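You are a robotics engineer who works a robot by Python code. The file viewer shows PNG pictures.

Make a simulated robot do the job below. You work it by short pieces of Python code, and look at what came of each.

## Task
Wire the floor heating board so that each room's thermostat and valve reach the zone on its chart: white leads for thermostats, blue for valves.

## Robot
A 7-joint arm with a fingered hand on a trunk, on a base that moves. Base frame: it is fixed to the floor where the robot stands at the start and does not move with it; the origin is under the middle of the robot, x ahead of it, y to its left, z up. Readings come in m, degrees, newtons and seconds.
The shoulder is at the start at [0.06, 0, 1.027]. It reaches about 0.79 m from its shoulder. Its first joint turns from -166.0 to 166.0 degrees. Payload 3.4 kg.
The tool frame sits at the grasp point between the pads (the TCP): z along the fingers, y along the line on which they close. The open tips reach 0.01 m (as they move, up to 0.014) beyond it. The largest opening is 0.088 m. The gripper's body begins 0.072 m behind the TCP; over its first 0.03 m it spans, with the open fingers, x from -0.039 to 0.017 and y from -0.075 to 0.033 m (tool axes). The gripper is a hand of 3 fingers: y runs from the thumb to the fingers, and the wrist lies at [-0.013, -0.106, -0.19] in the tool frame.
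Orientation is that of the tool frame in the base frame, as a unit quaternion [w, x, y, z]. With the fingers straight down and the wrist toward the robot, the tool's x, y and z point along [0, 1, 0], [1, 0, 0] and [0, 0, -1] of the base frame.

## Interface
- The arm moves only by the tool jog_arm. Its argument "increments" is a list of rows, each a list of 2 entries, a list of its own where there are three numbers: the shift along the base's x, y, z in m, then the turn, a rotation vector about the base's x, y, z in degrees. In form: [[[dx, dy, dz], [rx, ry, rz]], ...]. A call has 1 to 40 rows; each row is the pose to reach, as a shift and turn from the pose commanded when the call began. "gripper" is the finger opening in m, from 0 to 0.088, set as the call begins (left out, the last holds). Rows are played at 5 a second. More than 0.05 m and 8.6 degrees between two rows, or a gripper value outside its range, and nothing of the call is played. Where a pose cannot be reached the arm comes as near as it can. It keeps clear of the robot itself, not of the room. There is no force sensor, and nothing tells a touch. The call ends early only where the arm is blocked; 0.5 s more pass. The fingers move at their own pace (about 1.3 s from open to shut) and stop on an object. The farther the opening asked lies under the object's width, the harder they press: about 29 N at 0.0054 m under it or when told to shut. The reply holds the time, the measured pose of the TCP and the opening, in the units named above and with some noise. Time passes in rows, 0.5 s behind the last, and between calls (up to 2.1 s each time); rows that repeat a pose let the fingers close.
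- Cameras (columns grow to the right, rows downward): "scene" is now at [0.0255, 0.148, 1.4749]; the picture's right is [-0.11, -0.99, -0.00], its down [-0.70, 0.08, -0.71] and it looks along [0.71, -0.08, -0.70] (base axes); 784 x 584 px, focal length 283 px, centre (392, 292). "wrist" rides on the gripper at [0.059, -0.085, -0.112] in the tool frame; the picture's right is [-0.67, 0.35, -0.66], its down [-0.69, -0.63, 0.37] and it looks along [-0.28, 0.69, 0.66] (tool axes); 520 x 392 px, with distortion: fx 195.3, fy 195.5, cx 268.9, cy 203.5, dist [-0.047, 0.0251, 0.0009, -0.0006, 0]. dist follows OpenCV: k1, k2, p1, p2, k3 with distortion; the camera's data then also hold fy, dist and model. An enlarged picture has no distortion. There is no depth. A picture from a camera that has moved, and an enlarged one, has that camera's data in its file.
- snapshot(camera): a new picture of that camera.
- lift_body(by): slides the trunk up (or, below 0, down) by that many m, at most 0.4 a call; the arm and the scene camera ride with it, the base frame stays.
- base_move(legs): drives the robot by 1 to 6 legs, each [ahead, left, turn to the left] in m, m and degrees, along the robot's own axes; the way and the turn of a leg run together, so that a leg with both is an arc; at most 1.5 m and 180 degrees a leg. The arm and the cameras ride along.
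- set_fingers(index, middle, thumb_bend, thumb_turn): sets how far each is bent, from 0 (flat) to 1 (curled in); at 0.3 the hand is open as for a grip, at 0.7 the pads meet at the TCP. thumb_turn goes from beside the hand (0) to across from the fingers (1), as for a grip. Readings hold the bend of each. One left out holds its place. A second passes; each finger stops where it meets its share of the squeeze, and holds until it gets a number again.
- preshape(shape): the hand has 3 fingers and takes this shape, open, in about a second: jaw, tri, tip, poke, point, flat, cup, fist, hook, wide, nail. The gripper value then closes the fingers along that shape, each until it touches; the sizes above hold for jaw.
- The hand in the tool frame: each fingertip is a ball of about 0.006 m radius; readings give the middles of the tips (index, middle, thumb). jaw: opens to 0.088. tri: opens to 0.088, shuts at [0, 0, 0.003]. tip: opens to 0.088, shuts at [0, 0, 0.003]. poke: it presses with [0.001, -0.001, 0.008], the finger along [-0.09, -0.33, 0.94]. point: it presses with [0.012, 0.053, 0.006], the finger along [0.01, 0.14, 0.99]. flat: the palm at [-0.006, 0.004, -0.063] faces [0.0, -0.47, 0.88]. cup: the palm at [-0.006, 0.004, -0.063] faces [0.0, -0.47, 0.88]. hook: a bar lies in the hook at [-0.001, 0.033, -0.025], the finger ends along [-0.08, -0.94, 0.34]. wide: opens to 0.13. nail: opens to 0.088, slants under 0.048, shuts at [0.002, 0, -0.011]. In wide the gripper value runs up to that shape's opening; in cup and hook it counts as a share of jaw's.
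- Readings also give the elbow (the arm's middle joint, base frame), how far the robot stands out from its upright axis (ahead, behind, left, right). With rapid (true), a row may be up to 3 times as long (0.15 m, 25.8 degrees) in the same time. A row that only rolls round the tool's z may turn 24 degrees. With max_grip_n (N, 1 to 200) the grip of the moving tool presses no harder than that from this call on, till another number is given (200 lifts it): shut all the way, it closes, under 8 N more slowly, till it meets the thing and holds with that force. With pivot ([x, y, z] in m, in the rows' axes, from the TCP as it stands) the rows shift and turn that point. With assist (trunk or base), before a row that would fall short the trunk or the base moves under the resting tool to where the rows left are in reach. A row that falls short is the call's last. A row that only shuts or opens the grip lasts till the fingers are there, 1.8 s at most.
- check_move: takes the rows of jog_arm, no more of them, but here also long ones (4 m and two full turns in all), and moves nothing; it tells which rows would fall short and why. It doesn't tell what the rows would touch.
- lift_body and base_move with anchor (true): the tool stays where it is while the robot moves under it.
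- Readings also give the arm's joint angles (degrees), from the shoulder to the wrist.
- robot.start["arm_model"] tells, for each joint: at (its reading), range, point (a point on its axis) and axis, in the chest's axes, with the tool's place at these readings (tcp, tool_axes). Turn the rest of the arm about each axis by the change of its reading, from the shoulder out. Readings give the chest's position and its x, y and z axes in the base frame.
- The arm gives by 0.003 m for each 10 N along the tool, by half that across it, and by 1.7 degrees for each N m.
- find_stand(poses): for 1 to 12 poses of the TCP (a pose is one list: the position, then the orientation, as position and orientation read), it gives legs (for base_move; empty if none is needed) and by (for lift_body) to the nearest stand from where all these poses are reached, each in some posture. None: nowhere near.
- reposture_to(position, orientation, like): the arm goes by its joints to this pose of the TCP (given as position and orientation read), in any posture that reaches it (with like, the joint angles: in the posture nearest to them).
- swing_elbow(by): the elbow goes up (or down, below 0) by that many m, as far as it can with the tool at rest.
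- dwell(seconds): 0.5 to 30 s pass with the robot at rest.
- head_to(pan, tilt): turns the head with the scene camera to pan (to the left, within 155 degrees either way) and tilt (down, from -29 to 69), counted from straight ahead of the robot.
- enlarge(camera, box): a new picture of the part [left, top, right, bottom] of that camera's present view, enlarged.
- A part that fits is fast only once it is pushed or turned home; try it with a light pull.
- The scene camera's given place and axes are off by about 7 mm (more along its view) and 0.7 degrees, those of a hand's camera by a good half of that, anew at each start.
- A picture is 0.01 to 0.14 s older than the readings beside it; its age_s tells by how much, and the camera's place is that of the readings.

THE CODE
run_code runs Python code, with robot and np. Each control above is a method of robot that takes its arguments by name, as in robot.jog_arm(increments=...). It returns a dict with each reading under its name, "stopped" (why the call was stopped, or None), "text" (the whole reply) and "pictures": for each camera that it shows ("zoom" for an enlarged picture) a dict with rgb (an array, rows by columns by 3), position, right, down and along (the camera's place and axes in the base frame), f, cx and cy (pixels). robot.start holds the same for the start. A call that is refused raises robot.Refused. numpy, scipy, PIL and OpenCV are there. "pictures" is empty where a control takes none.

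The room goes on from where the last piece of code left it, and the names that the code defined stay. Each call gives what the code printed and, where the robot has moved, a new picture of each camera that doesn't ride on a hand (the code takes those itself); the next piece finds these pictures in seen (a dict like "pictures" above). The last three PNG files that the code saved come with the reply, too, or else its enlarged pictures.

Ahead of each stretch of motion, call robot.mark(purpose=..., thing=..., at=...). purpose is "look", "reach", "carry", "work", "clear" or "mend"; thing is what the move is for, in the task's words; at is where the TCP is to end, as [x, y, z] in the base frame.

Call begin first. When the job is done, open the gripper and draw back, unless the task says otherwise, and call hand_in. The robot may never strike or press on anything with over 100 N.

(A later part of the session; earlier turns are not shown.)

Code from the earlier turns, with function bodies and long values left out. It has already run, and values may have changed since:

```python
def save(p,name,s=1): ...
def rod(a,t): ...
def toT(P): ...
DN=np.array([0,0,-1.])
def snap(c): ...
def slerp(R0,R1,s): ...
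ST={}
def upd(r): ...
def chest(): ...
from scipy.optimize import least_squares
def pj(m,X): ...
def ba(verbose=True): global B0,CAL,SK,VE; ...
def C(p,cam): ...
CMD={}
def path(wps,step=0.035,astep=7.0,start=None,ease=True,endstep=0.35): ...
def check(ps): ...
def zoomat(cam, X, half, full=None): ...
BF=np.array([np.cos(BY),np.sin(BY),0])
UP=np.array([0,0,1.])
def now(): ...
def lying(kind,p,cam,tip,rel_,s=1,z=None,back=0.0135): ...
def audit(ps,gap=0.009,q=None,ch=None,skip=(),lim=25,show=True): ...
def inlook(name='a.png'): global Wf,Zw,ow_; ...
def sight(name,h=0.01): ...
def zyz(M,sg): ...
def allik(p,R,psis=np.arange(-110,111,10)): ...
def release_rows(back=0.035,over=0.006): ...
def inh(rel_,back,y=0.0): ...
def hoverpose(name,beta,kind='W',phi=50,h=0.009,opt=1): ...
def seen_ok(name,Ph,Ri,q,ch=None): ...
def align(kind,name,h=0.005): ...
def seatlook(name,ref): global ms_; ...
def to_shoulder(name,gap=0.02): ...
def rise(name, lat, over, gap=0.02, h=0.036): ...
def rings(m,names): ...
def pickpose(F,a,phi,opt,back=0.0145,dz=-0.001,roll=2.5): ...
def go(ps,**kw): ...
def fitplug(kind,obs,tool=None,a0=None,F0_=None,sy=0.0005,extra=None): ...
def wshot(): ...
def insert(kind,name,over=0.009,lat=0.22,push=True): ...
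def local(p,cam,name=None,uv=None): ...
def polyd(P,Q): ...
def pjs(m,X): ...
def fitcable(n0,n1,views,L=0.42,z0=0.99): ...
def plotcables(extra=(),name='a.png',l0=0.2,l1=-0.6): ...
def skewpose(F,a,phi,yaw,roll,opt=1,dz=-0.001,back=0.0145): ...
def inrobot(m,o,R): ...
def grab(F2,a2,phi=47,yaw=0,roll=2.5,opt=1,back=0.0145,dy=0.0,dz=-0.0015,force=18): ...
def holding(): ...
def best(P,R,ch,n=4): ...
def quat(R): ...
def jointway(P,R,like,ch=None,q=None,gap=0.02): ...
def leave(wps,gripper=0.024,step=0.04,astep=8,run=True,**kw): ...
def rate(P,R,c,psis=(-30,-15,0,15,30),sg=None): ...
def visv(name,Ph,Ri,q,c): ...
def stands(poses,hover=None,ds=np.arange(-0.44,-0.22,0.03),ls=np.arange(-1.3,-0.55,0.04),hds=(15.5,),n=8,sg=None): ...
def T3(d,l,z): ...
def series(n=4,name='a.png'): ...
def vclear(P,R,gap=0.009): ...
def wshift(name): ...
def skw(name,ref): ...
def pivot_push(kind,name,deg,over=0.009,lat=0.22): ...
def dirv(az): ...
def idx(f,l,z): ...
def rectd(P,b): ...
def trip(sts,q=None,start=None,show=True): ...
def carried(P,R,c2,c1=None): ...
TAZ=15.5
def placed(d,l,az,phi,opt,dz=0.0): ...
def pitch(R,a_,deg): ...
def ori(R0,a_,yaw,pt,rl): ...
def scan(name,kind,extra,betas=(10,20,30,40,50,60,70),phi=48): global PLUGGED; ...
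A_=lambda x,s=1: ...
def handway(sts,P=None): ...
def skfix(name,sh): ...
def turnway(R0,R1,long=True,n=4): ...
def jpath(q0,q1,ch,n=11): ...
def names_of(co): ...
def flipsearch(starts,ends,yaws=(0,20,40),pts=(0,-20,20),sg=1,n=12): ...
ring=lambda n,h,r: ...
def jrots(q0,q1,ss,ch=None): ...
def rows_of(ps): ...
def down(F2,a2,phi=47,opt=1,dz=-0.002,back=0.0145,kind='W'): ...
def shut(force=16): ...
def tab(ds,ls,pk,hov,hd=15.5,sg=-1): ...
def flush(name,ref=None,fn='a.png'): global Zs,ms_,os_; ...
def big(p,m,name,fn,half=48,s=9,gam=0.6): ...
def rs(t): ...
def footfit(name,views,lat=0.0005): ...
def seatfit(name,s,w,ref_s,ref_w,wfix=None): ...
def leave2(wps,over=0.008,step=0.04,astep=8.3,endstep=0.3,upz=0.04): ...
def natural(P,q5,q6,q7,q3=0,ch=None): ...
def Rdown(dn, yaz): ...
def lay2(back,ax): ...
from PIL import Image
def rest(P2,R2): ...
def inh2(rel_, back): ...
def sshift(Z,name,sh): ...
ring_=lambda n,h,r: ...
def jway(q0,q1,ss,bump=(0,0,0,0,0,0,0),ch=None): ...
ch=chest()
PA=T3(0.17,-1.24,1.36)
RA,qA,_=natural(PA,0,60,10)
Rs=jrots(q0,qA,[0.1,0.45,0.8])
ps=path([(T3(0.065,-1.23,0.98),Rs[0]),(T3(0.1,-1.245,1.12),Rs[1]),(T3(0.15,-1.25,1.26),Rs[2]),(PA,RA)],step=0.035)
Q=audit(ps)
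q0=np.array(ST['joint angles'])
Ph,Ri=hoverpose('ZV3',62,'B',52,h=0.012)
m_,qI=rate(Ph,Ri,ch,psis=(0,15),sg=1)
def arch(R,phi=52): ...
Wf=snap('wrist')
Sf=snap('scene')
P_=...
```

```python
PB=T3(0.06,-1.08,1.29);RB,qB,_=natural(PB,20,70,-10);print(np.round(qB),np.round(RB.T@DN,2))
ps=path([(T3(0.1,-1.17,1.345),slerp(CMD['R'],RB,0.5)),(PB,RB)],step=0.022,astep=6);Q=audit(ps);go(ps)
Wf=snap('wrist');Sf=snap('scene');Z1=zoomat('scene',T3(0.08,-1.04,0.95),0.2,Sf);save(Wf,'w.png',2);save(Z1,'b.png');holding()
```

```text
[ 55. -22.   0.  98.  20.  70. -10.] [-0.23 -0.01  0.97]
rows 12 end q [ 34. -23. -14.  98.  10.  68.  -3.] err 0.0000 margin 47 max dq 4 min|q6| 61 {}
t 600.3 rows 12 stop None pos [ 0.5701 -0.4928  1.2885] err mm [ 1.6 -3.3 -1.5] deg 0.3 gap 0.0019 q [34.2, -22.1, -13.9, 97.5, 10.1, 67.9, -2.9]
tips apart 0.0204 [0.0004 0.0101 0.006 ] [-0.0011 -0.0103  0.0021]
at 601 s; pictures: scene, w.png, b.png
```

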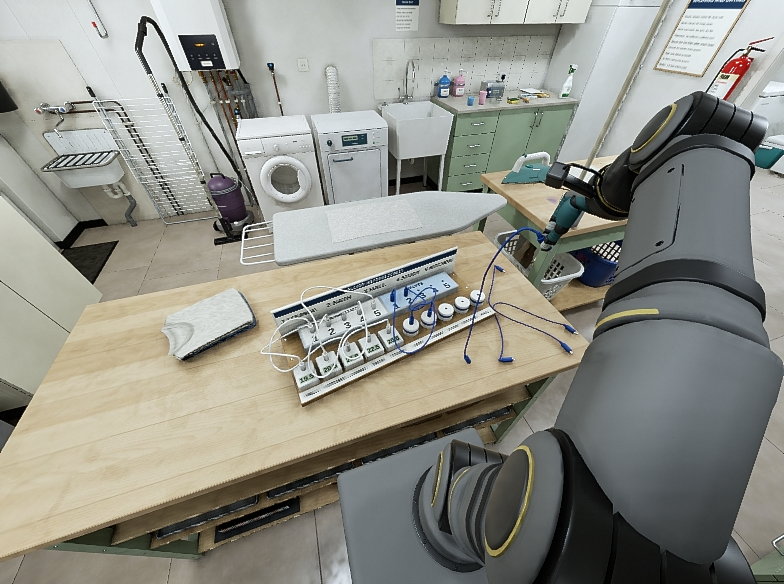

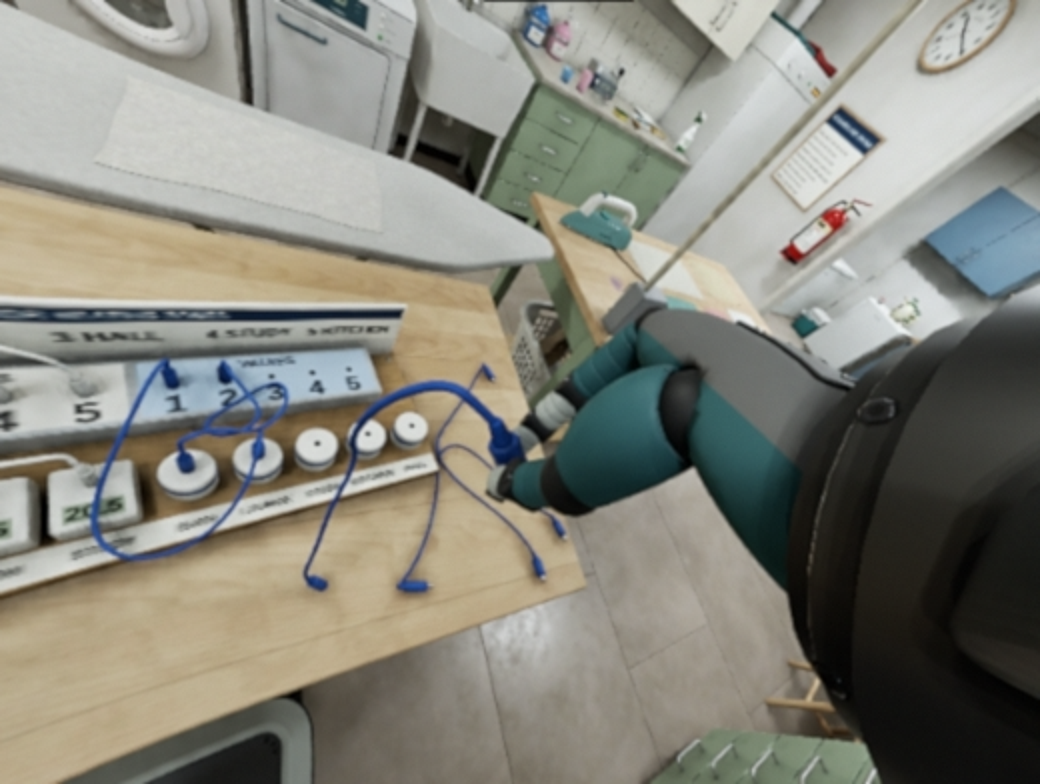

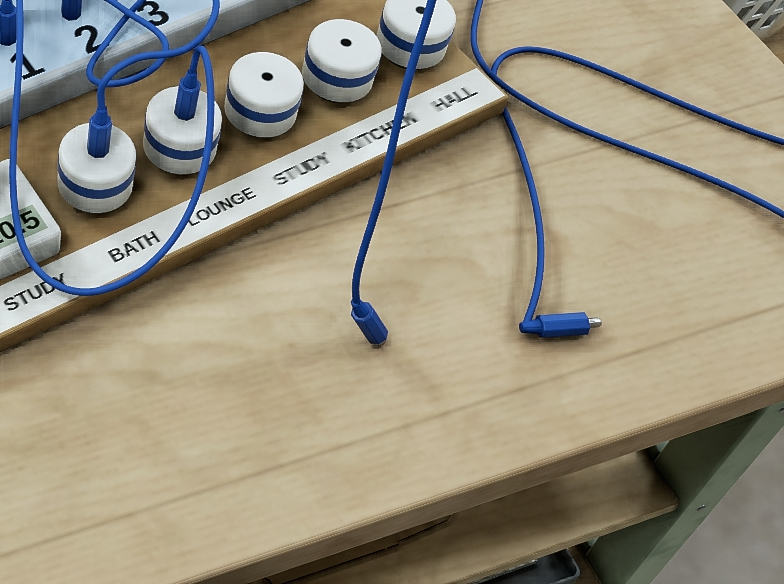

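```python
def tri2(obs):
    f=least_squares(lambda X:np.concatenate([pj(m,X)-np.array(q) for m,q in obs]),T3(0.1,-1.05,0.95));return f.x,np.round(f.fun,1)
for s_,w_ in(((356,303),(308,576)),((381,345),(325,587))):
    X,e=tri2([(C(Z1,'scene'),s_),(C(Wf,'wrist'),np.array(w_)/2)]);print(toT(X),X[2],e)
inlook('a.png');save(zoomat('scene',T3(0.08,-1.04,0.95),0.2),'b.png')
```

```text
[ 0.1024 -1.039 ] 0.9069784677664611 [-0.2 -0.1  0.5  0.5]
[ 0.0938 -1.0583] 0.8675274567974834 [-0.2 -0.1  0.5  0.5]
at 602 s; pictures: a.png, b.png
```

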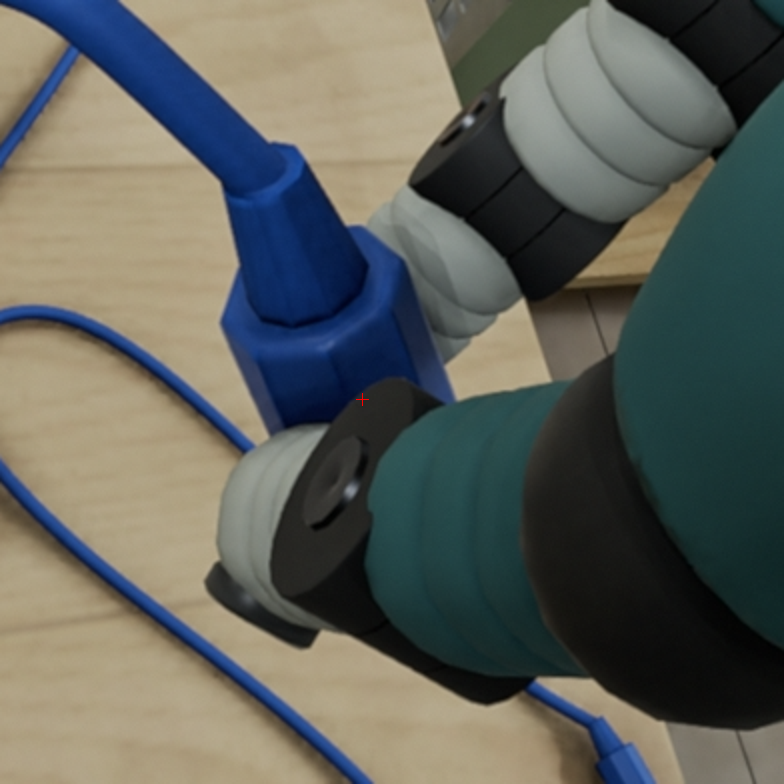

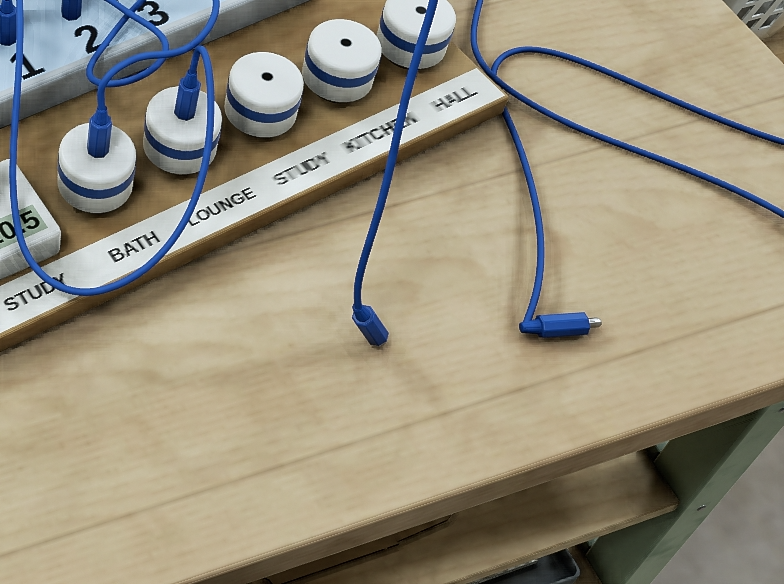

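```python
inh2((262,168),(308,290));q0=np.array(ST['joint angles'])
Ph,Ri=hoverpose('ZV3',60,'B',58,h=0.012);m_,qI=rate(Ph,Ri,ch,psis=(0,15),sg=1);print(np.round(qI))
PC=T3(0.045,-0.99,1.255);PD=T3(0.06,-0.92,1.21)
RC,qC,_=natural(PC,28,70,-16);RD,qD,_=natural(PD,36,68,-22)
for P_,R_,q_ in((PB,RB,qB),(PC,RC,qC),(PD,RD,qD)): print(np.round(q_),np.round(R_.T@DN,2),toT(P_+arch(R_,58)),P_[2]+0.035*(R_@np.array([0.85,0,-0.53]))[2])
ps=path([(PC,RC),(PD,RD)],step=0.022,astep=6);Q=audit(ps);print(check(ps))
```

```text
phi 62.0 yaw -4.8 pinch behind face 0.0153 off -0.0003 y -0.0001 [-0.3 -0.1 -0.1  0.   0.1 -0. ]
[ 35.  48.   0.  88.  89.  55. -60.]
[ 55. -22.   0.  98.  20.  70. -10.] [-0.23 -0.01  0.97] [ 0.0814 -1.0394] 1.3149536924766423
[ 52. -38.   0. 116.  28.  70. -16.] [-0.31 -0.02  0.95] [ 0.0587 -0.9467] 1.2818537418549043
[ 43. -41.   0. 128.  36.  68. -22.] [-0.41  0.    0.91] [ 0.063  -0.8759] 1.2391349838227652
rows 10 end q [ 22. -43. -11. 128.  23.  62. -10.] err 0.0000 margin 19 max dq 4 min|q6| 62 {}
every row is in reach
fingertips at the last pose, as now bent (base frame): [[0.536, -0.336, 1.205], [0.523, -0.364, 1.251], [0.515, -0.337, 1.206]]
at 602 s; pictures: scene
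```

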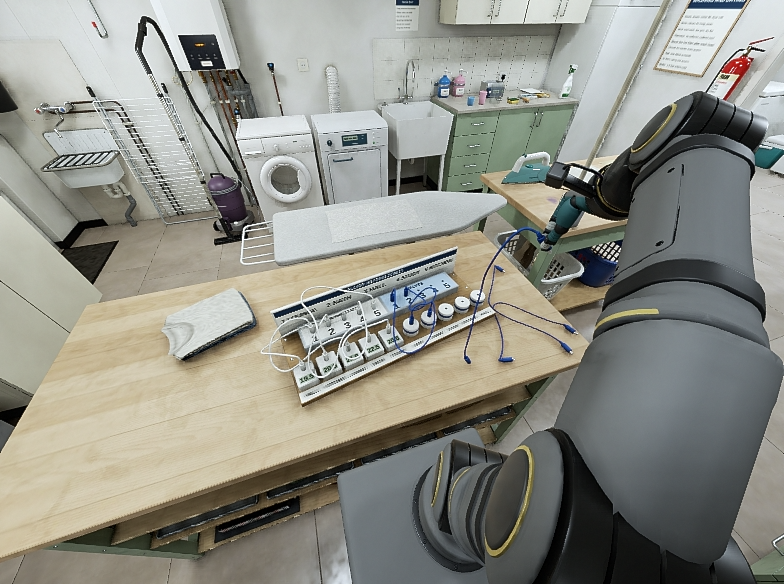

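```python
go(ps);Z1=zoomat('scene',T3(0.1,-0.98,0.93),0.2);save(Z1,'b.png');inlook('a.png');holding()
```

```text
t 604.3 rows 10 stop None pos [ 0.5256 -0.3383  1.2092] err mm [-0.  -3.  -0.8] deg 0.6 gap 0.0019 q [23.2, -42.1, -10.2, 128.0, 23.3, 62.1, -10.9]
tips apart 0.0191 [0.0005 0.0088 0.0055] [-0.0011 -0.0103  0.0021]
at 606 s; pictures: scene, b.png, a.png
```

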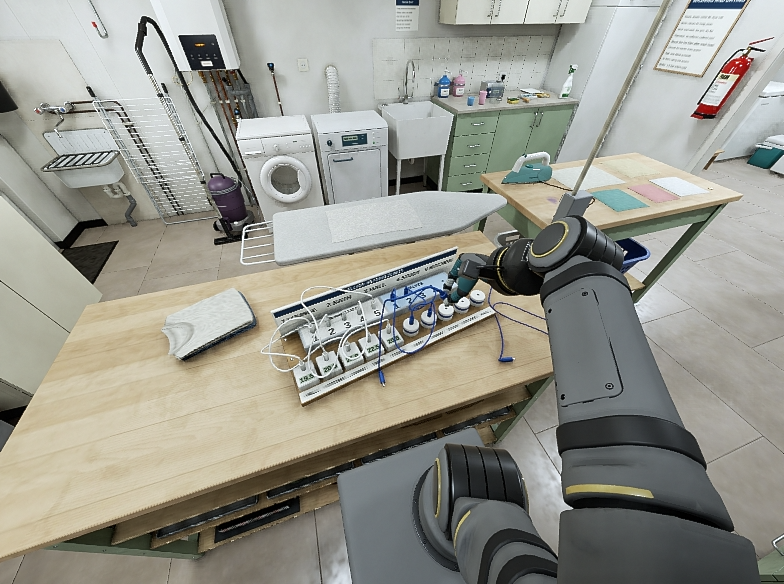

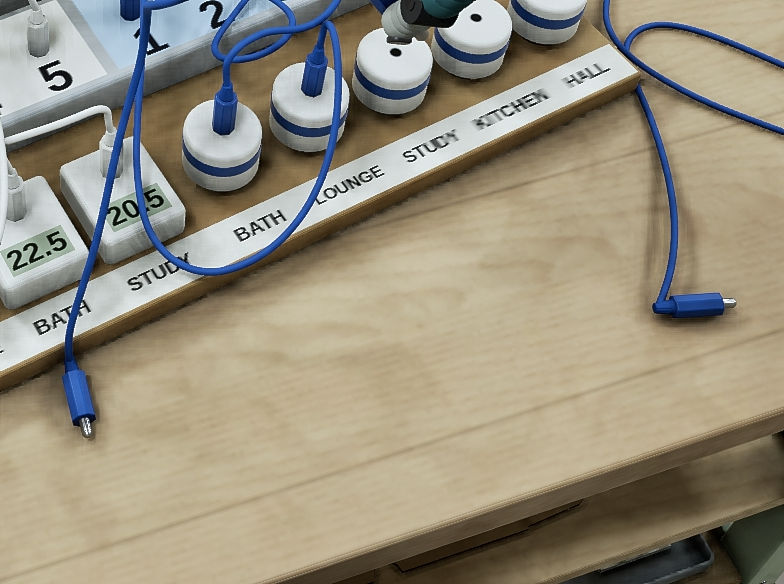

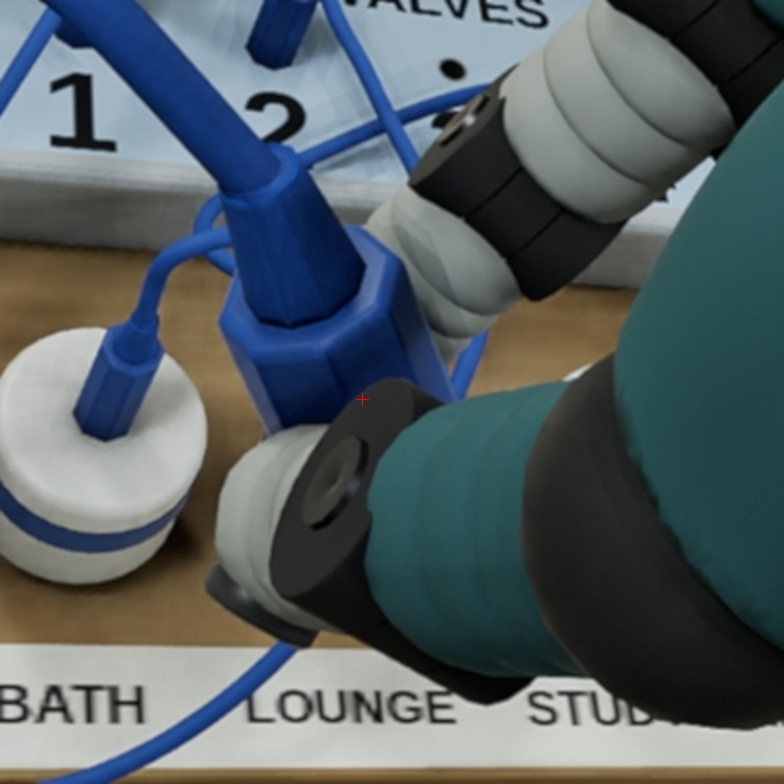

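```python
x=inh2((260,170),(306,292))
F_,a_,az=lying('B',Z1,'scene',(87,432),(70,366));print('table az',(az-TAZ)%360)
p,R=CMD['p'],CMD['R'];tail=F_-0.036*a_
ph=x[0];aT=np.array([-np.sin(ph),0,np.cos(ph)]);v=R.T@(tail-p);v-=aT*(v@aT);print('psi',np.degrees(np.arctan2(-v[1],v@np.array([np.cos(ph),0,np.sin(ph)]))))
print('h now',np.degrees(np.arctan2(R[1,2],R[0,2]))-TAZ,'dir from ZV3',np.degrees(np.arctan2(*(toT(tail)-toT(SK['ZV3']))[::-1])),np.linalg.norm(toT(tail)-toT(SK['ZV3'])))
for phi in(58,62,66): scan('ZV3','B',[],(50,60,65,70),phi)
# the bath lead's coil, from the two pictures at the last stop
print({k:np.round(toT(SK[k]),3).tolist() for k in('T3','T4','T5')})
for b in(55,60,65):
    Ph,Ri=hoverpose('ZV3',b,'B',62,h=0.012);m_,qI=rate(Ph,Ri,ch,psis=(0,15),sg=1);print(b,round(m_),np.round(qI));seen_ok('ZV3',Ph,Ri,qI)
```

```text
phi 61.6 yaw -4.4 pinch behind face 0.0150 off -0.0002 y -0.0001 [-0.2 -0.1 -0.   0.   0.1 -0. ]
len 0.0380 (model 0.0425) az -167.3 face [ 0.5357 -0.2235  0.886 ] table [ 0.0997 -0.815 ]
table az 177.1939690491529
psi -7.550540043498541
h now 71.51631091654541 dir from ZV3 138.13454648900472 0.2785118624766141
ZV3 50 {}
ZV3 60 {}
ZV3 65 {}
ZV3 70 {}
ZV3 50 {'valves': (10.6, 'flange')}
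ZV3 60 {'valves': (10.6, 'flange')}
ZV3 65 {'valves': (10.6, 'flange')}
ZV3 70 {'valves': (10.9, 'flange')}
ZV3 50 {'valves': (2.9, 'flange')}
ZV3 60 {'valves': (2.9, 'flange')}
ZV3 65 {'valves': (2.9, 'flange')}
ZV3 70 {'valves': (3.1, 'flange')}
{'T3': [0.199, -0.751], 'T4': [0.21, -0.809], 'T5': [0.221, -0.867]}
55 55 [ 35.  47.   0.  92.  97.  54. -64.]
vis [(np.float64(13.6), 'tip'), (np.float64(6.6), 'tip'), (np.float64(17.1), 'tip')]
60 58 [ 50.  52.  19.  87.  79.  49. -59.]
vis [(np.float64(13.7), 'tip'), (np.float64(6.7), 'tip'), (np.float64(17.1), 'tip')]
65 60 [ 49.  55.  18.  80.  72.  53. -55.]
vis [(np.float64(13.9), 'tip'), (np.float64(7.0), 'tip'), (np.float64(17.1), 'tip')]
at 606 s; pictures: none, as the robot has not moved
```

```python
def tilted(R,az,t):
    # tip the top of the upright held plug toward table azimuth az by t degrees
    return rod(np.cross(UP,dirv(TAZ+az)),np.radians(t))@R
Ph,Ri=hoverpose('ZV3',60,'B',61,h=0.012)
t_=CMD['R']@np.array([0.88,0,-0.475]);print('tail now az',np.degrees(np.arctan2(t_[1],t_[0]))-TAZ,'tilt',np.degrees(np.arccos(t_[2])))
W1=[(T3(0.11,-0.97,1.235),tilted(Ri,125,50)),(T3(0.19,-1.02,1.23),tilted(Ri,170,55))]
W2=[(T3(0.27,-1.02,1.13),tilted(Ri,172,35)),(Ph+UP*0.06-0.015*BF,tilted(Ri,172,10)),(Ph+UP*0.018,Ri),(Ph,Ri)]
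ps=path(W1+W2,step=0.028,astep=7);Q=audit(ps);print(np.round(Q[::2]));print(check(ps))
```

```text
tail now az 71.50082709468211 tilt 37.38154457928715
rows 24 end q [-107.  -67. -125.   86.   36.   30.  -40.] err 0.0000 margin 11 max dq 12 min|q6| 30 {'sign': (23.9, 'finger', 22)}
[[  22.  -43.  -13.  129.   25.   60.  -15.]
 [  16.  -45.  -21.  132.   31.   52.  -28.]
 [   5.  -47.  -33.  135.   40.   43.  -47.]
 [ -12.  -49.  -50.  135.   51.   38.  -69.]
 [ -32.  -50.  -71.  130.   62.   42.  -84.]
 [ -51.  -55.  -88.  122.   69.   49.  -93.]
 [ -65.  -55.  -98.  114.   73.   51.  -92.]
 [ -74.  -55. -105.  110.   72.   48.  -89.]
 [ -83.  -58. -111.  106.   69.   43.  -85.]
 [ -91.  -58. -117.  101.   63.   37.  -73.]
 [-101.  -60. -123.   94.   53.   32.  -57.]
 [-108.  -64. -127.   87.   40.   31.  -41.]]
every row is in reach
fingertips at the last pose, as now bent (base frame): [[0.83, -0.34, 0.965], [0.816, -0.39, 0.984], [0.81, -0.342, 0.964]]
at 607 s; pictures: scene
```

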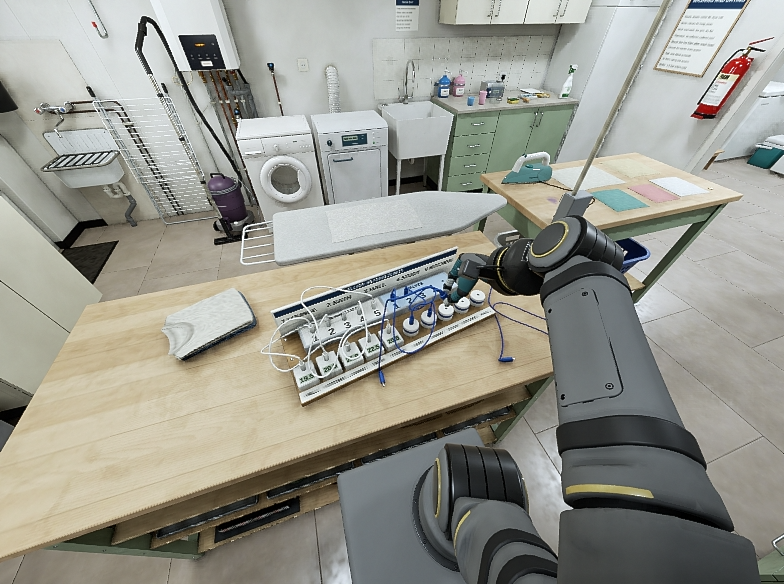

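```python
q0=np.array(ST['joint angles'])
def tailof(R): 
    t=R@np.array([0.88,0,-0.475]);return round((np.degrees(np.arctan2(t[1],t[0]))-TAZ)%360),round(np.degrees(np.arccos(t[2])))
for P_,az_,t in((T3(0.19,-1.02,1.23),170,55),(T3(0.2,-1.02,1.24),165,45),(T3(0.23,-1.02,1.23),165,45),(T3(0.23,-1.02,1.23),160,40)):
    R_=tilted(Ri,az_,t)
    for psis in((0,),(15,),(30,)):
        m_,q_=rate(P_,R_,ch,psis=psis,sg=1)
        if q_ is None: print(psis,'none');continue
        jp=jpath(q0,q_,ch,6);print(psis,round(m_),np.round(q_),[(np.round(toT(p),2).tolist(),round(float(p[2]),2),tailof(R)) for p,R,_ in jp[1:]])
        audit(path(W2,start=(P_,R_),step=0.028),q=q_)
```

```text
(0,) 16 [ 53.  15.   0. 118. 111.  99. -95.] [([0.08, -0.9], 1.2, (79, 28)), ([0.11, -0.89], 1.2, (106, 18)), ([0.14, -0.91], 1.21, (159, 20)), ([0.17, -0.95], 1.23, (175, 37)), ([0.19, -1.02], 1.23, (169, 55))]
rows 13 end q [ 46.  51.  13.  86.  82.  51. -59.] err 0.0000 margin 18 max dq 7 min|q6| 51 {'sign': (23.9, 'finger', 11)}
(15,) 25 [ 96.  20.  47. 118. 101.  87. -98.] [([0.09, -0.91], 1.18, (75, 35)), ([0.12, -0.9], 1.16, (87, 26)), ([0.16, -0.91], 1.16, (129, 19)), ([0.18, -0.95], 1.18, (169, 32)), ([0.19, -1.02], 1.23, (169, 55))]
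rows 13 end q [ 58.  55.  30.  86.  69.  42. -56.] err 0.0000 margin 30 max dq 8 min|q6| 42 {'sign': (23.9, 'finger', 11)}
(30,) 25 [113.  32.  68. 118.  92.  76. -99.] [([0.1, -0.92], 1.16, (72, 39)), ([0.13, -0.91], 1.12, (79, 30)), ([0.16, -0.92], 1.11, (114, 18)), ([0.19, -0.95], 1.15, (167, 29)), ([0.19, -1.02], 1.23, (169, 55))]
rows 13 end q [ 61.  57.  35.  86.  64.  40. -55.] err 0.0000 margin 30 max dq 8 min|q6| 40 {'sign': (23.9, 'finger', 11)}
(0,) 27 [ 53.   8.   0. 116. 105.  88. -85.] [([0.09, -0.91], 1.2, (78, 30)), ([0.12, -0.9], 1.21, (99, 21)), ([0.15, -0.92], 1.22, (139, 20)), ([0.18, -0.96], 1.23, (163, 30)), ([0.2, -1.02], 1.24, (164, 45))]
rows 13 end q [ 45.  51.  12.  86.  83.  51. -59.] err 0.0000 margin 28 max dq 7 min|q6| 51 {'sign': (23.9, 'finger', 11)}
(15,) 29 [110.  16.  62. 116.  96.  76. -87.] [([0.1, -0.91], 1.18, (73, 38)), ([0.13, -0.91], 1.15, (79, 31)), ([0.17, -0.93], 1.15, (104, 21)), ([0.19, -0.96], 1.18, (151, 25)), ([0.2, -1.02], 1.24, (164, 45))]
rows 13 end q [ 60.  56.  33.  86.  66.  41. -55.] err 0.0000 margin 32 max dq 8 min|q6| 41 {'sign': (23.9, 'finger', 11)}
(30,) 26 [122.  29.  79. 116.  86.  65. -87.] [([0.1, -0.92], 1.16, (70, 41)), ([0.14, -0.92], 1.12, (73, 34)), ([0.17, -0.93], 1.1, (92, 21)), ([0.2, -0.96], 1.14, (150, 22)), ([0.2, -1.02], 1.24, (164, 45))]
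rows 13 end q [ 62.  57.  37.  86.  62.  39. -54.] err 0.0000 margin 32 max dq 8 min|q6| 39 {'sign': (23.9, 'finger', 11)}
(0,) 30 [ 49.  13.   0. 112. 107.  85. -86.] [([0.09, -0.91], 1.21, (80, 30)), ([0.13, -0.9], 1.21, (102, 21)), ([0.17, -0.92], 1.22, (141, 21)), ([0.2, -0.96], 1.23, (163, 31)), ([0.23, -1.02], 1.23, (164, 45))]
rows 12 end q [ 44.  51.  11.  86.  84.  52. -60.] err 0.0000 margin 30 max dq 7 min|q6| 52 {'sign': (23.9, 'finger', 10)}
(15,) 33 [ 94.  19.  50. 112.  98.  74. -89.] [([0.1, -0.91], 1.19, (76, 37)), ([0.14, -0.91], 1.17, (86, 30)), ([0.18, -0.92], 1.16, (113, 23)), ([0.22, -0.95], 1.18, (153, 28)), ([0.23, -1.02], 1.23, (164, 45))]
rows 12 end q [ 58.  55.  31.  86.  68.  42. -56.] err 0.0000 margin 35 max dq 8 min|q6| 42 {'sign': (23.9, 'finger', 10)}
(30,) 31 [109.  31.  71. 112.  88.  62. -89.] [([0.11, -0.92], 1.17, (73, 40)), ([0.15, -0.92], 1.13, (79, 34)), ([0.19, -0.93], 1.11, (101, 23)), ([0.22, -0.95], 1.14, (149, 25)), ([0.23, -1.02], 1.23, (164, 45))]
rows 12 end q [ 62.  57.  36.  86.  63.  39. -54.] err 0.0000 margin 35 max dq 8 min|q6| 39 {'sign': (23.9, 'finger', 10)}
(0,) 35 [ 50.  10.   0. 112. 102.  80. -81.] [([0.09, -0.91], 1.21, (79, 30)), ([0.13, -0.91], 1.21, (98, 23)), ([0.17, -0.93], 1.22, (130, 21)), ([0.2, -0.96], 1.23, (154, 28)), ([0.23, -1.02], 1.23, (159, 40))]
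rows 12 end q [ 44.  51.  10.  86.  84.  52. -60.] err 0.0000 margin 35 max dq 7 min|q6| 52 {'sign': (23.9, 'finger', 10)}
(15,) 33 [102.  17.  58. 112.  93.  68. -83.] [([0.1, -0.92], 1.19, (74, 38)), ([0.14, -0.92], 1.16, (82, 33)), ([0.18, -0.93], 1.15, (102, 24)), ([0.22, -0.96], 1.17, (140, 25)), ([0.23, -1.02], 1.23, (159, 40))]
rows 12 end q [ 60.  56.  33.  86.  66.  41. -55.] err 0.0000 margin 35 max dq 8 min|q6| 41 {'sign': (23.9, 'finger', 10)}
(30,) 31 [115.  29.  77. 112.  83.  57. -83.] [([0.11, -0.92], 1.17, (72, 42)), ([0.15, -0.93], 1.12, (76, 36)), ([0.19, -0.93], 1.11, (91, 25)), ([0.22, -0.96], 1.14, (136, 23)), ([0.23, -1.02], 1.23, (159, 40))]
rows 12 end q [ 63.  58.  37.  86.  62.  38. -54.] err 0.0000 margin 35 max dq 8 min|q6| 38 {'sign': (23.9, 'finger', 10)}
at 607 s; pictures: none, as the robot has not moved
```

```python
for P1,az1,t1 in((T3(0.07,-1.08,1.22),90,30),(T3(0.09,-1.1,1.22),105,28),(T3(0.1,-1.1,1.22),120,25)):
    R1=tilted(Ri,az1,t1);ps=path([(P1,R1)],step=0.028);q1=audit(ps)[-1]
    P2=T3(0.19,-1.05,1.235);R2=tilted(Ri,170,50);m_,q2=rate(P2,R2,ch,psis=(0,),sg=1)
    jp=jpath(q1,q2,ch,6);print('   ',round(m_),np.round(q2),[(np.round(toT(p),2).tolist(),round(float(p[2]),2),tailof(R)) for p,R,_ in jp[1:]])
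    print('   jog on:');audit(path([(P2,R2)]+W2,start=(P1,R1),step=0.028),q=q1)
```

```text
rows 8 end q [  7. -17. -54. 108.  42.  70. -46.] err 0.0000 margin 19 max dq 7 min|q6| 62 {}
    19 [ 57.  16.   0. 111. 107.  96. -87.] [([0.1, -1.05], 1.22, (105, 29)), ([0.13, -1.03], 1.22, (125, 28)), ([0.16, -1.02], 1.22, (147, 31)), ([0.18, -1.03], 1.23, (163, 38)), ([0.19, -1.05], 1.24, (169, 50))]
   jog on:
rows 21 end q [ 32.  50.  -5.  86.  93.  60. -60.] err 0.0000 margin 10 max dq 16 min|q6| 60 {'sign': (23.9, 'finger', 19)}
rows 8 end q [ -3.  -5. -71. 105.  60.  79. -58.] err 0.0000 margin 19 max dq 10 min|q6| 61 {}
    19 [ 57.  16.   0. 111. 107.  96. -87.] [([0.12, -1.08], 1.22, (120, 30)), ([0.15, -1.06], 1.22, (135, 31)), ([0.17, -1.04], 1.22, (150, 35)), ([0.18, -1.04], 1.22, (162, 41)), ([0.19, -1.05], 1.24, (169, 50))]
   jog on:
rows 20 end q [ 33.  50.  -4.  86.  93.  59. -60.] err 0.0000 margin 11 max dq 10 min|q6| 59 {'sign': (23.9, 'finger', 18)}
rows 9 end q [ -0.   9. -77. 105.  77.  92. -64.] err 0.0000 margin 19 max dq 13 min|q6| 60 {}
    19 [ 57.  16.   0. 111. 107.  96. -87.] [([0.13, -1.09], 1.21, (134, 28)), ([0.15, -1.07], 1.21, (147, 31)), ([0.17, -1.06], 1.21, (157, 36)), ([0.18, -1.06], 1.22, (165, 42)), ([0.19, -1.05], 1.24, (169, 50))]
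   jog on:
rows 19 end q [ 34.  50.  -3.  86.  92.  59. -60.] err 0.0000 margin 11 max dq 8 min|q6| 59 {'sign': (23.9, 'finger', 17)}
at 607 s; pictures: none, as the robot has not moved
```

```python
P1=T3(0.08,-1.085,1.225);R1=tilted(Ri,105,28)
ps=path([(P1,R1)],step=0.028);go(ps)
Z1=zoomat('scene',T3(0.1,-0.98,0.93),0.2);save(Z1,'b.png');inlook('a.png');holding()
q1=np.array(ST['joint angles']);print(np.round(audit(path([(P2,R2)]+W2,step=0.028))[::2]))
```

```text
t 609.5 rows 8 stop None pos [ 0.5908 -0.4913  1.2253] err mm [ 1.7 -2.4  0.3] deg 0.7 gap 0.0017 q [-2.4, -15.1, -65.1, 108.2, 50.9, 71.9, -53.0]
tips apart 0.0190 [0.0005 0.0088 0.0055] [-0.0029 -0.0102  0.0016]
rows 20 end q [-107.  -67. -125.   86.   36.   30.  -40.] err 0.0000 margin 17 max dq 13 min|q6| 30 {'sign': (23.9, 'finger', 18)}
[[  -6.  -15.  -69.  109.   55.   73.  -56.]
 [ -25.  -13.  -87.  111.   69.   75.  -66.]
 [ -46.  -29.  -97.  113.   72.   66.  -74.]
 [ -59.  -45. -100.  111.   74.   61.  -85.]
 [ -68.  -49. -103.  110.   73.   54.  -86.]
 [ -76.  -54. -107.  109.   72.   48.  -87.]
 [ -83.  -57. -112.  106.   69.   42.  -84.]
 [ -92.  -58. -117.  100.   63.   36.  -72.]
 [-101.  -60. -123.   93.   52.   32.  -56.]
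 [-107.  -64. -127.   87.   40.   31.  -41.]]
at 611 s; pictures: scene, b.png, a.png
```

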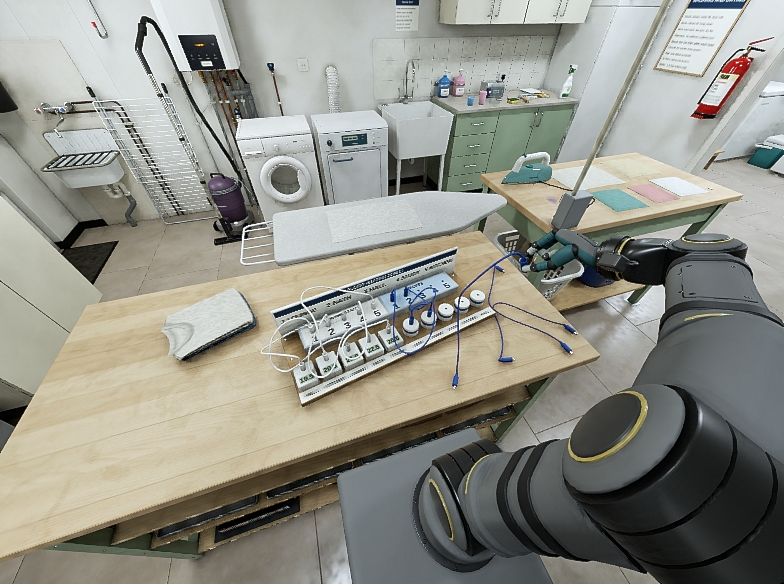

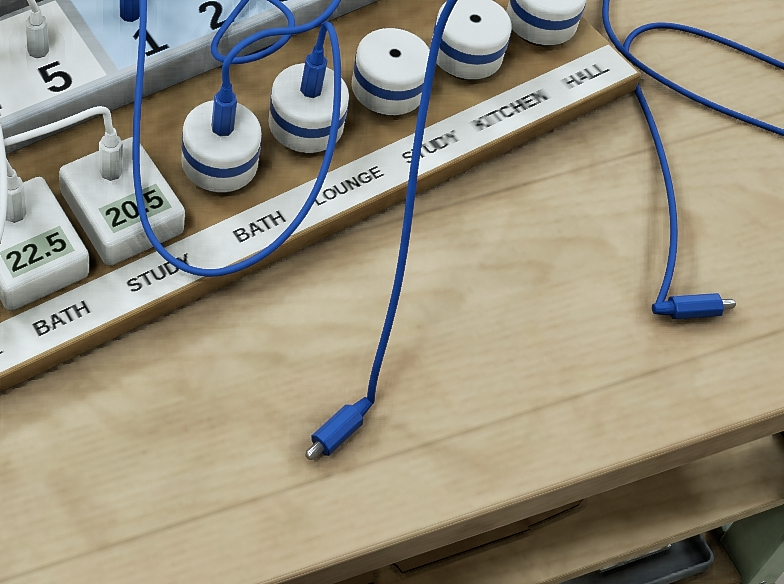

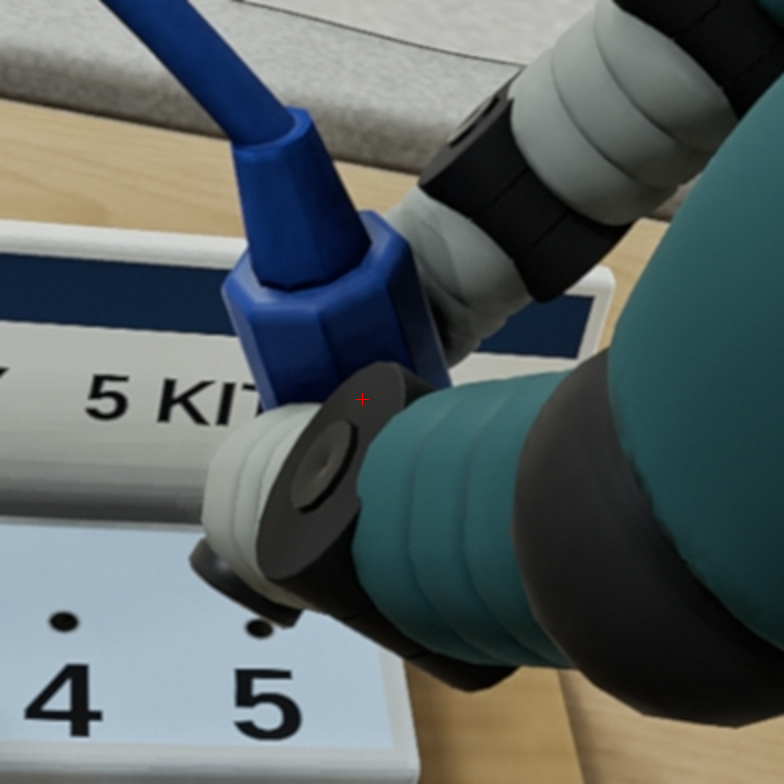

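```python
F_,a_,az=lying('B',Z1,'scene',(313,453),(371,401));print('table az',(az-TAZ)%360,toT(F_-0.036*a_));inh2((270,130),(313,258))
P2=T3(0.215,-1.04,1.22);R2=tilted(Ri,168,38);m_,q2=rate(P2,R2,ch,psis=(0,),sg=1)
jp=jpath(q1,q2,ch,6);print('   ',round(m_),np.round(q2),[(np.round(toT(p),2).tolist(),round(float(p[2]),2),tailof(R)) for p,R,_ in jp[1:]])
r=upd(robot.reposture_to(position=P2.tolist(),orientation=[float(x) for x in quat(R2)],like=[float(x) for x in q2]));print(r['stopped'],r['position'],r['joint angles'])
now();Z1=zoomat('scene',T3(0.15,-0.98,0.93),0.22);save(Z1,'b.png');inlook('a.png');save(Wf,'w.png',2);holding()
```

```text
len 0.0431 (model 0.0425) az 128.9 face [ 0.5213 -0.343   0.886 ] table [ 0.0538 -0.9262]
table az 113.3522768993831 [ 0.0681 -0.9593]
phi 61.5 yaw -7.0 pinch behind face 0.0121 off -0.0000 y -0.0000 [-0. -0. -0.  0.  0. -0.]
    30 [ 53.  14.   0. 110. 101.  85. -78.] [([0.12, -1.06], 1.23, (113, 30)), ([0.15, -1.04], 1.23, (125, 30)), ([0.18, -1.03], 1.22, (139, 30)), ([0.2, -1.03], 1.22, (154, 32)), ([0.22, -1.04], 1.22, (167, 38))]
None [0.7075, -0.4102, 1.2203] [49.1, 14.8, -4.5, 109.4, 102.2, 86.0, -77.9]
tips apart 0.0192 [0.0006 0.0089 0.0035] [-0.0006 -0.0103  0.0029]
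at 617 s; pictures: scene, b.png, a.png, w.png
```

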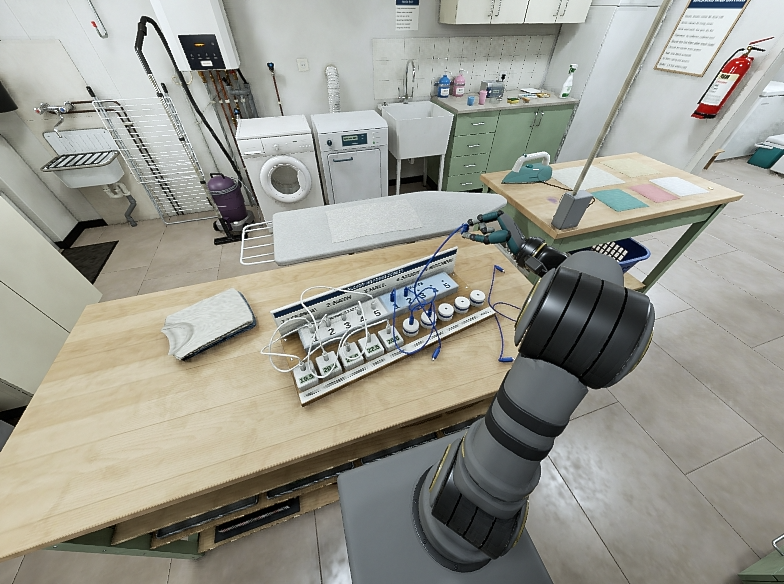

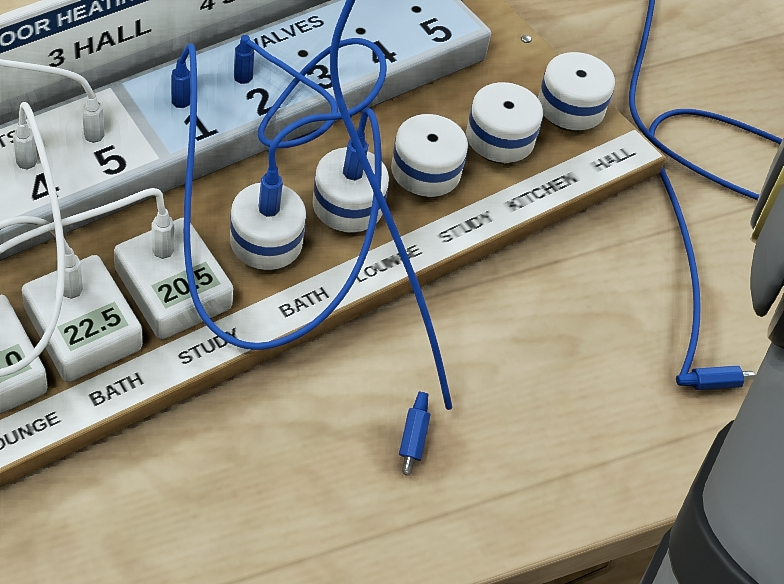

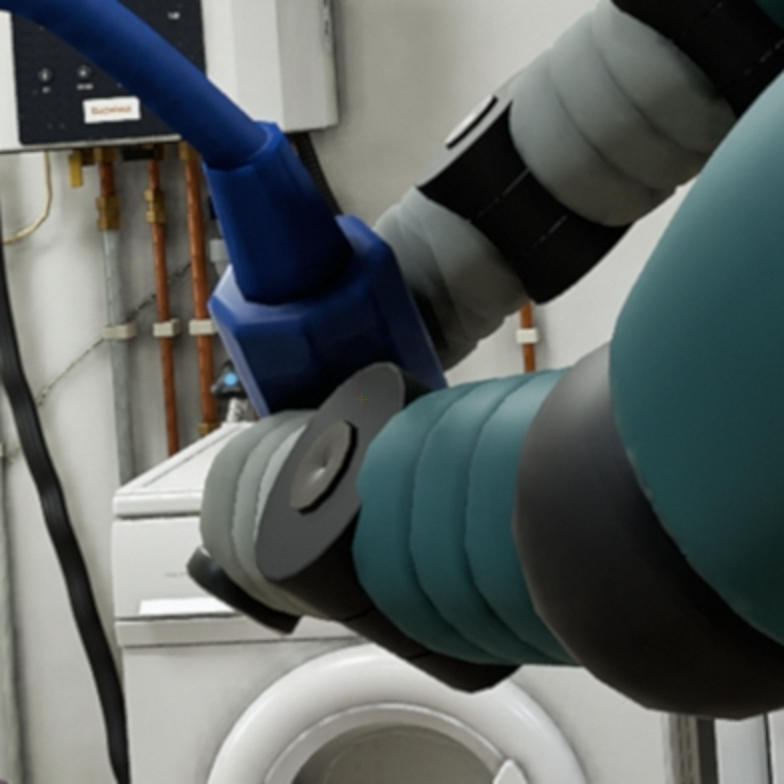

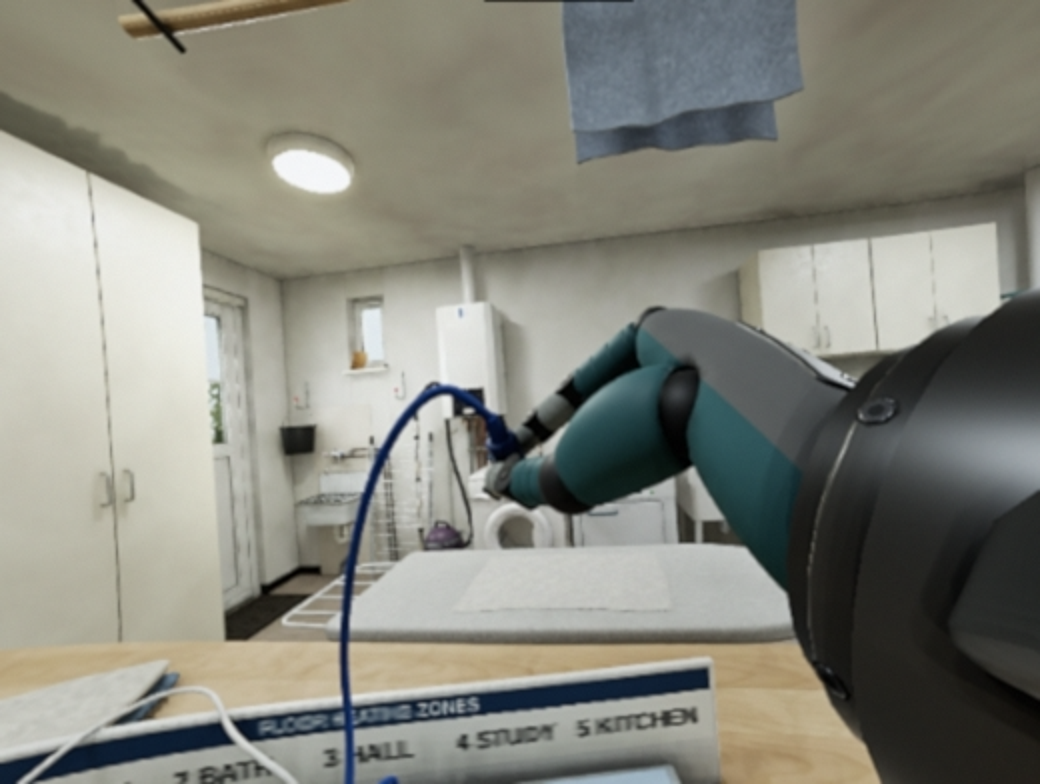

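```python
ims=[]
for i in range(3):
    z=zoomat('scene',T3(0.09,-0.96,0.9),0.09);ims.append(Image.fromarray(z['rgb']).crop((150,0,630,584)));print(z.get('age_s'))
o=Image.new('RGB',(1440,584));[o.paste(im,(480*i,0)) for i,im in enumerate(ims)];o.save('b.png');Z1=z
inlook('a.png')
```

```text
0.037
0.02
0.035
at 622 s; pictures: b.png, a.png
```

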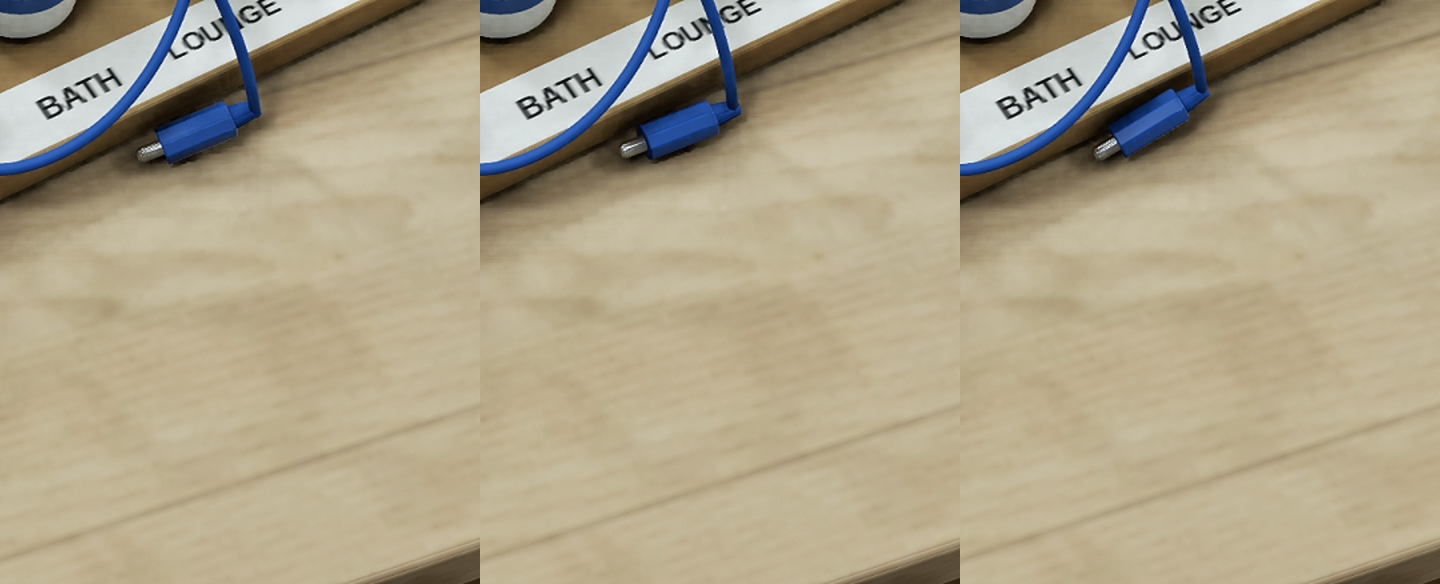

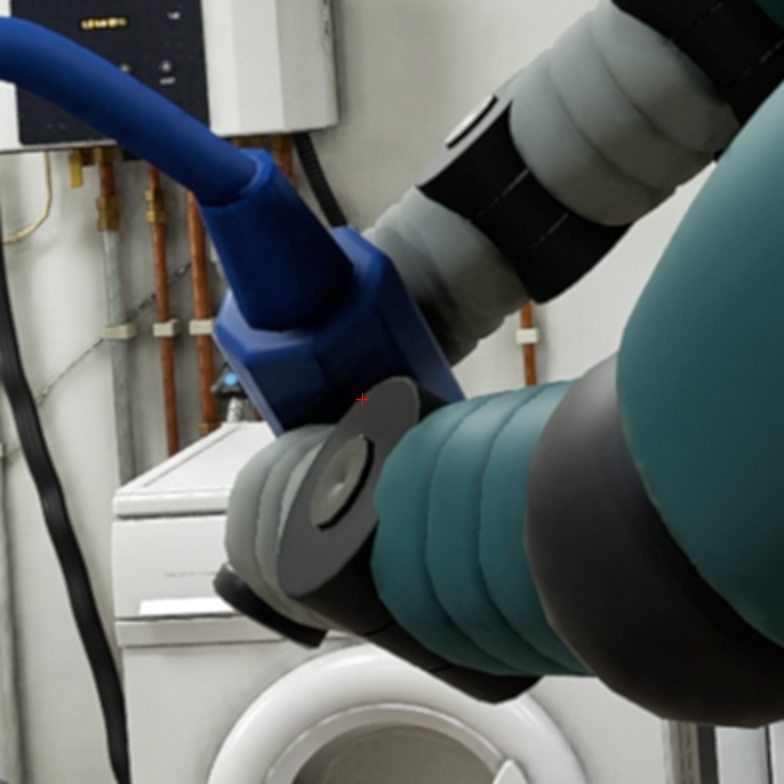

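```python
inh2((232,178),(300,280))
Ph,Ri=hoverpose('ZV3',60,'B',66,h=0.013)
W2=[(T3(0.25,-1.035,1.13),tilted(Ri,178,30)),(Ph+UP*0.06-0.03*BF,tilted(Ri,178,12)),(Ph+UP*0.018-0.004*BF,Ri),(Ph,Ri)]
ps=path(W2,step=0.028,astep=7);Q=audit(ps);seen_ok('ZV3',Ph,Ri,Q[-1]);go(ps);holding();sight('ZV3')
```

```text
phi 63.5 yaw 7.2 pinch behind face 0.0126 off 0.0013 y 0.0005 [ 1.3  0.8  0.3 -0.2 -0.5  0.3]
rows 12 end q [ 46.  53.  12.  85.  85.  55. -59.] err 0.0000 margin 29 max dq 7 min|q6| 55 {'sign': (24.6, 'finger', 11)}
vis [(np.float64(14.4), 'tip'), (np.float64(7.4), 'tip'), (np.float64(16.4), 'tip')]
t 625.5 rows 12 stop None pos [ 0.822  -0.3445  0.9681] err mm [ 1.7 -2.6  0.5] deg 0.2 gap 0.0023 q [36.6, 52.7, -0.2, 84.7, 92.9, 61.4, -59.2]
tips apart 0.0206 [0.     0.0106 0.0055] [ 0.0004 -0.01    0.0028]
at 626 s; pictures: scene, a.png, b.png, c.png
```

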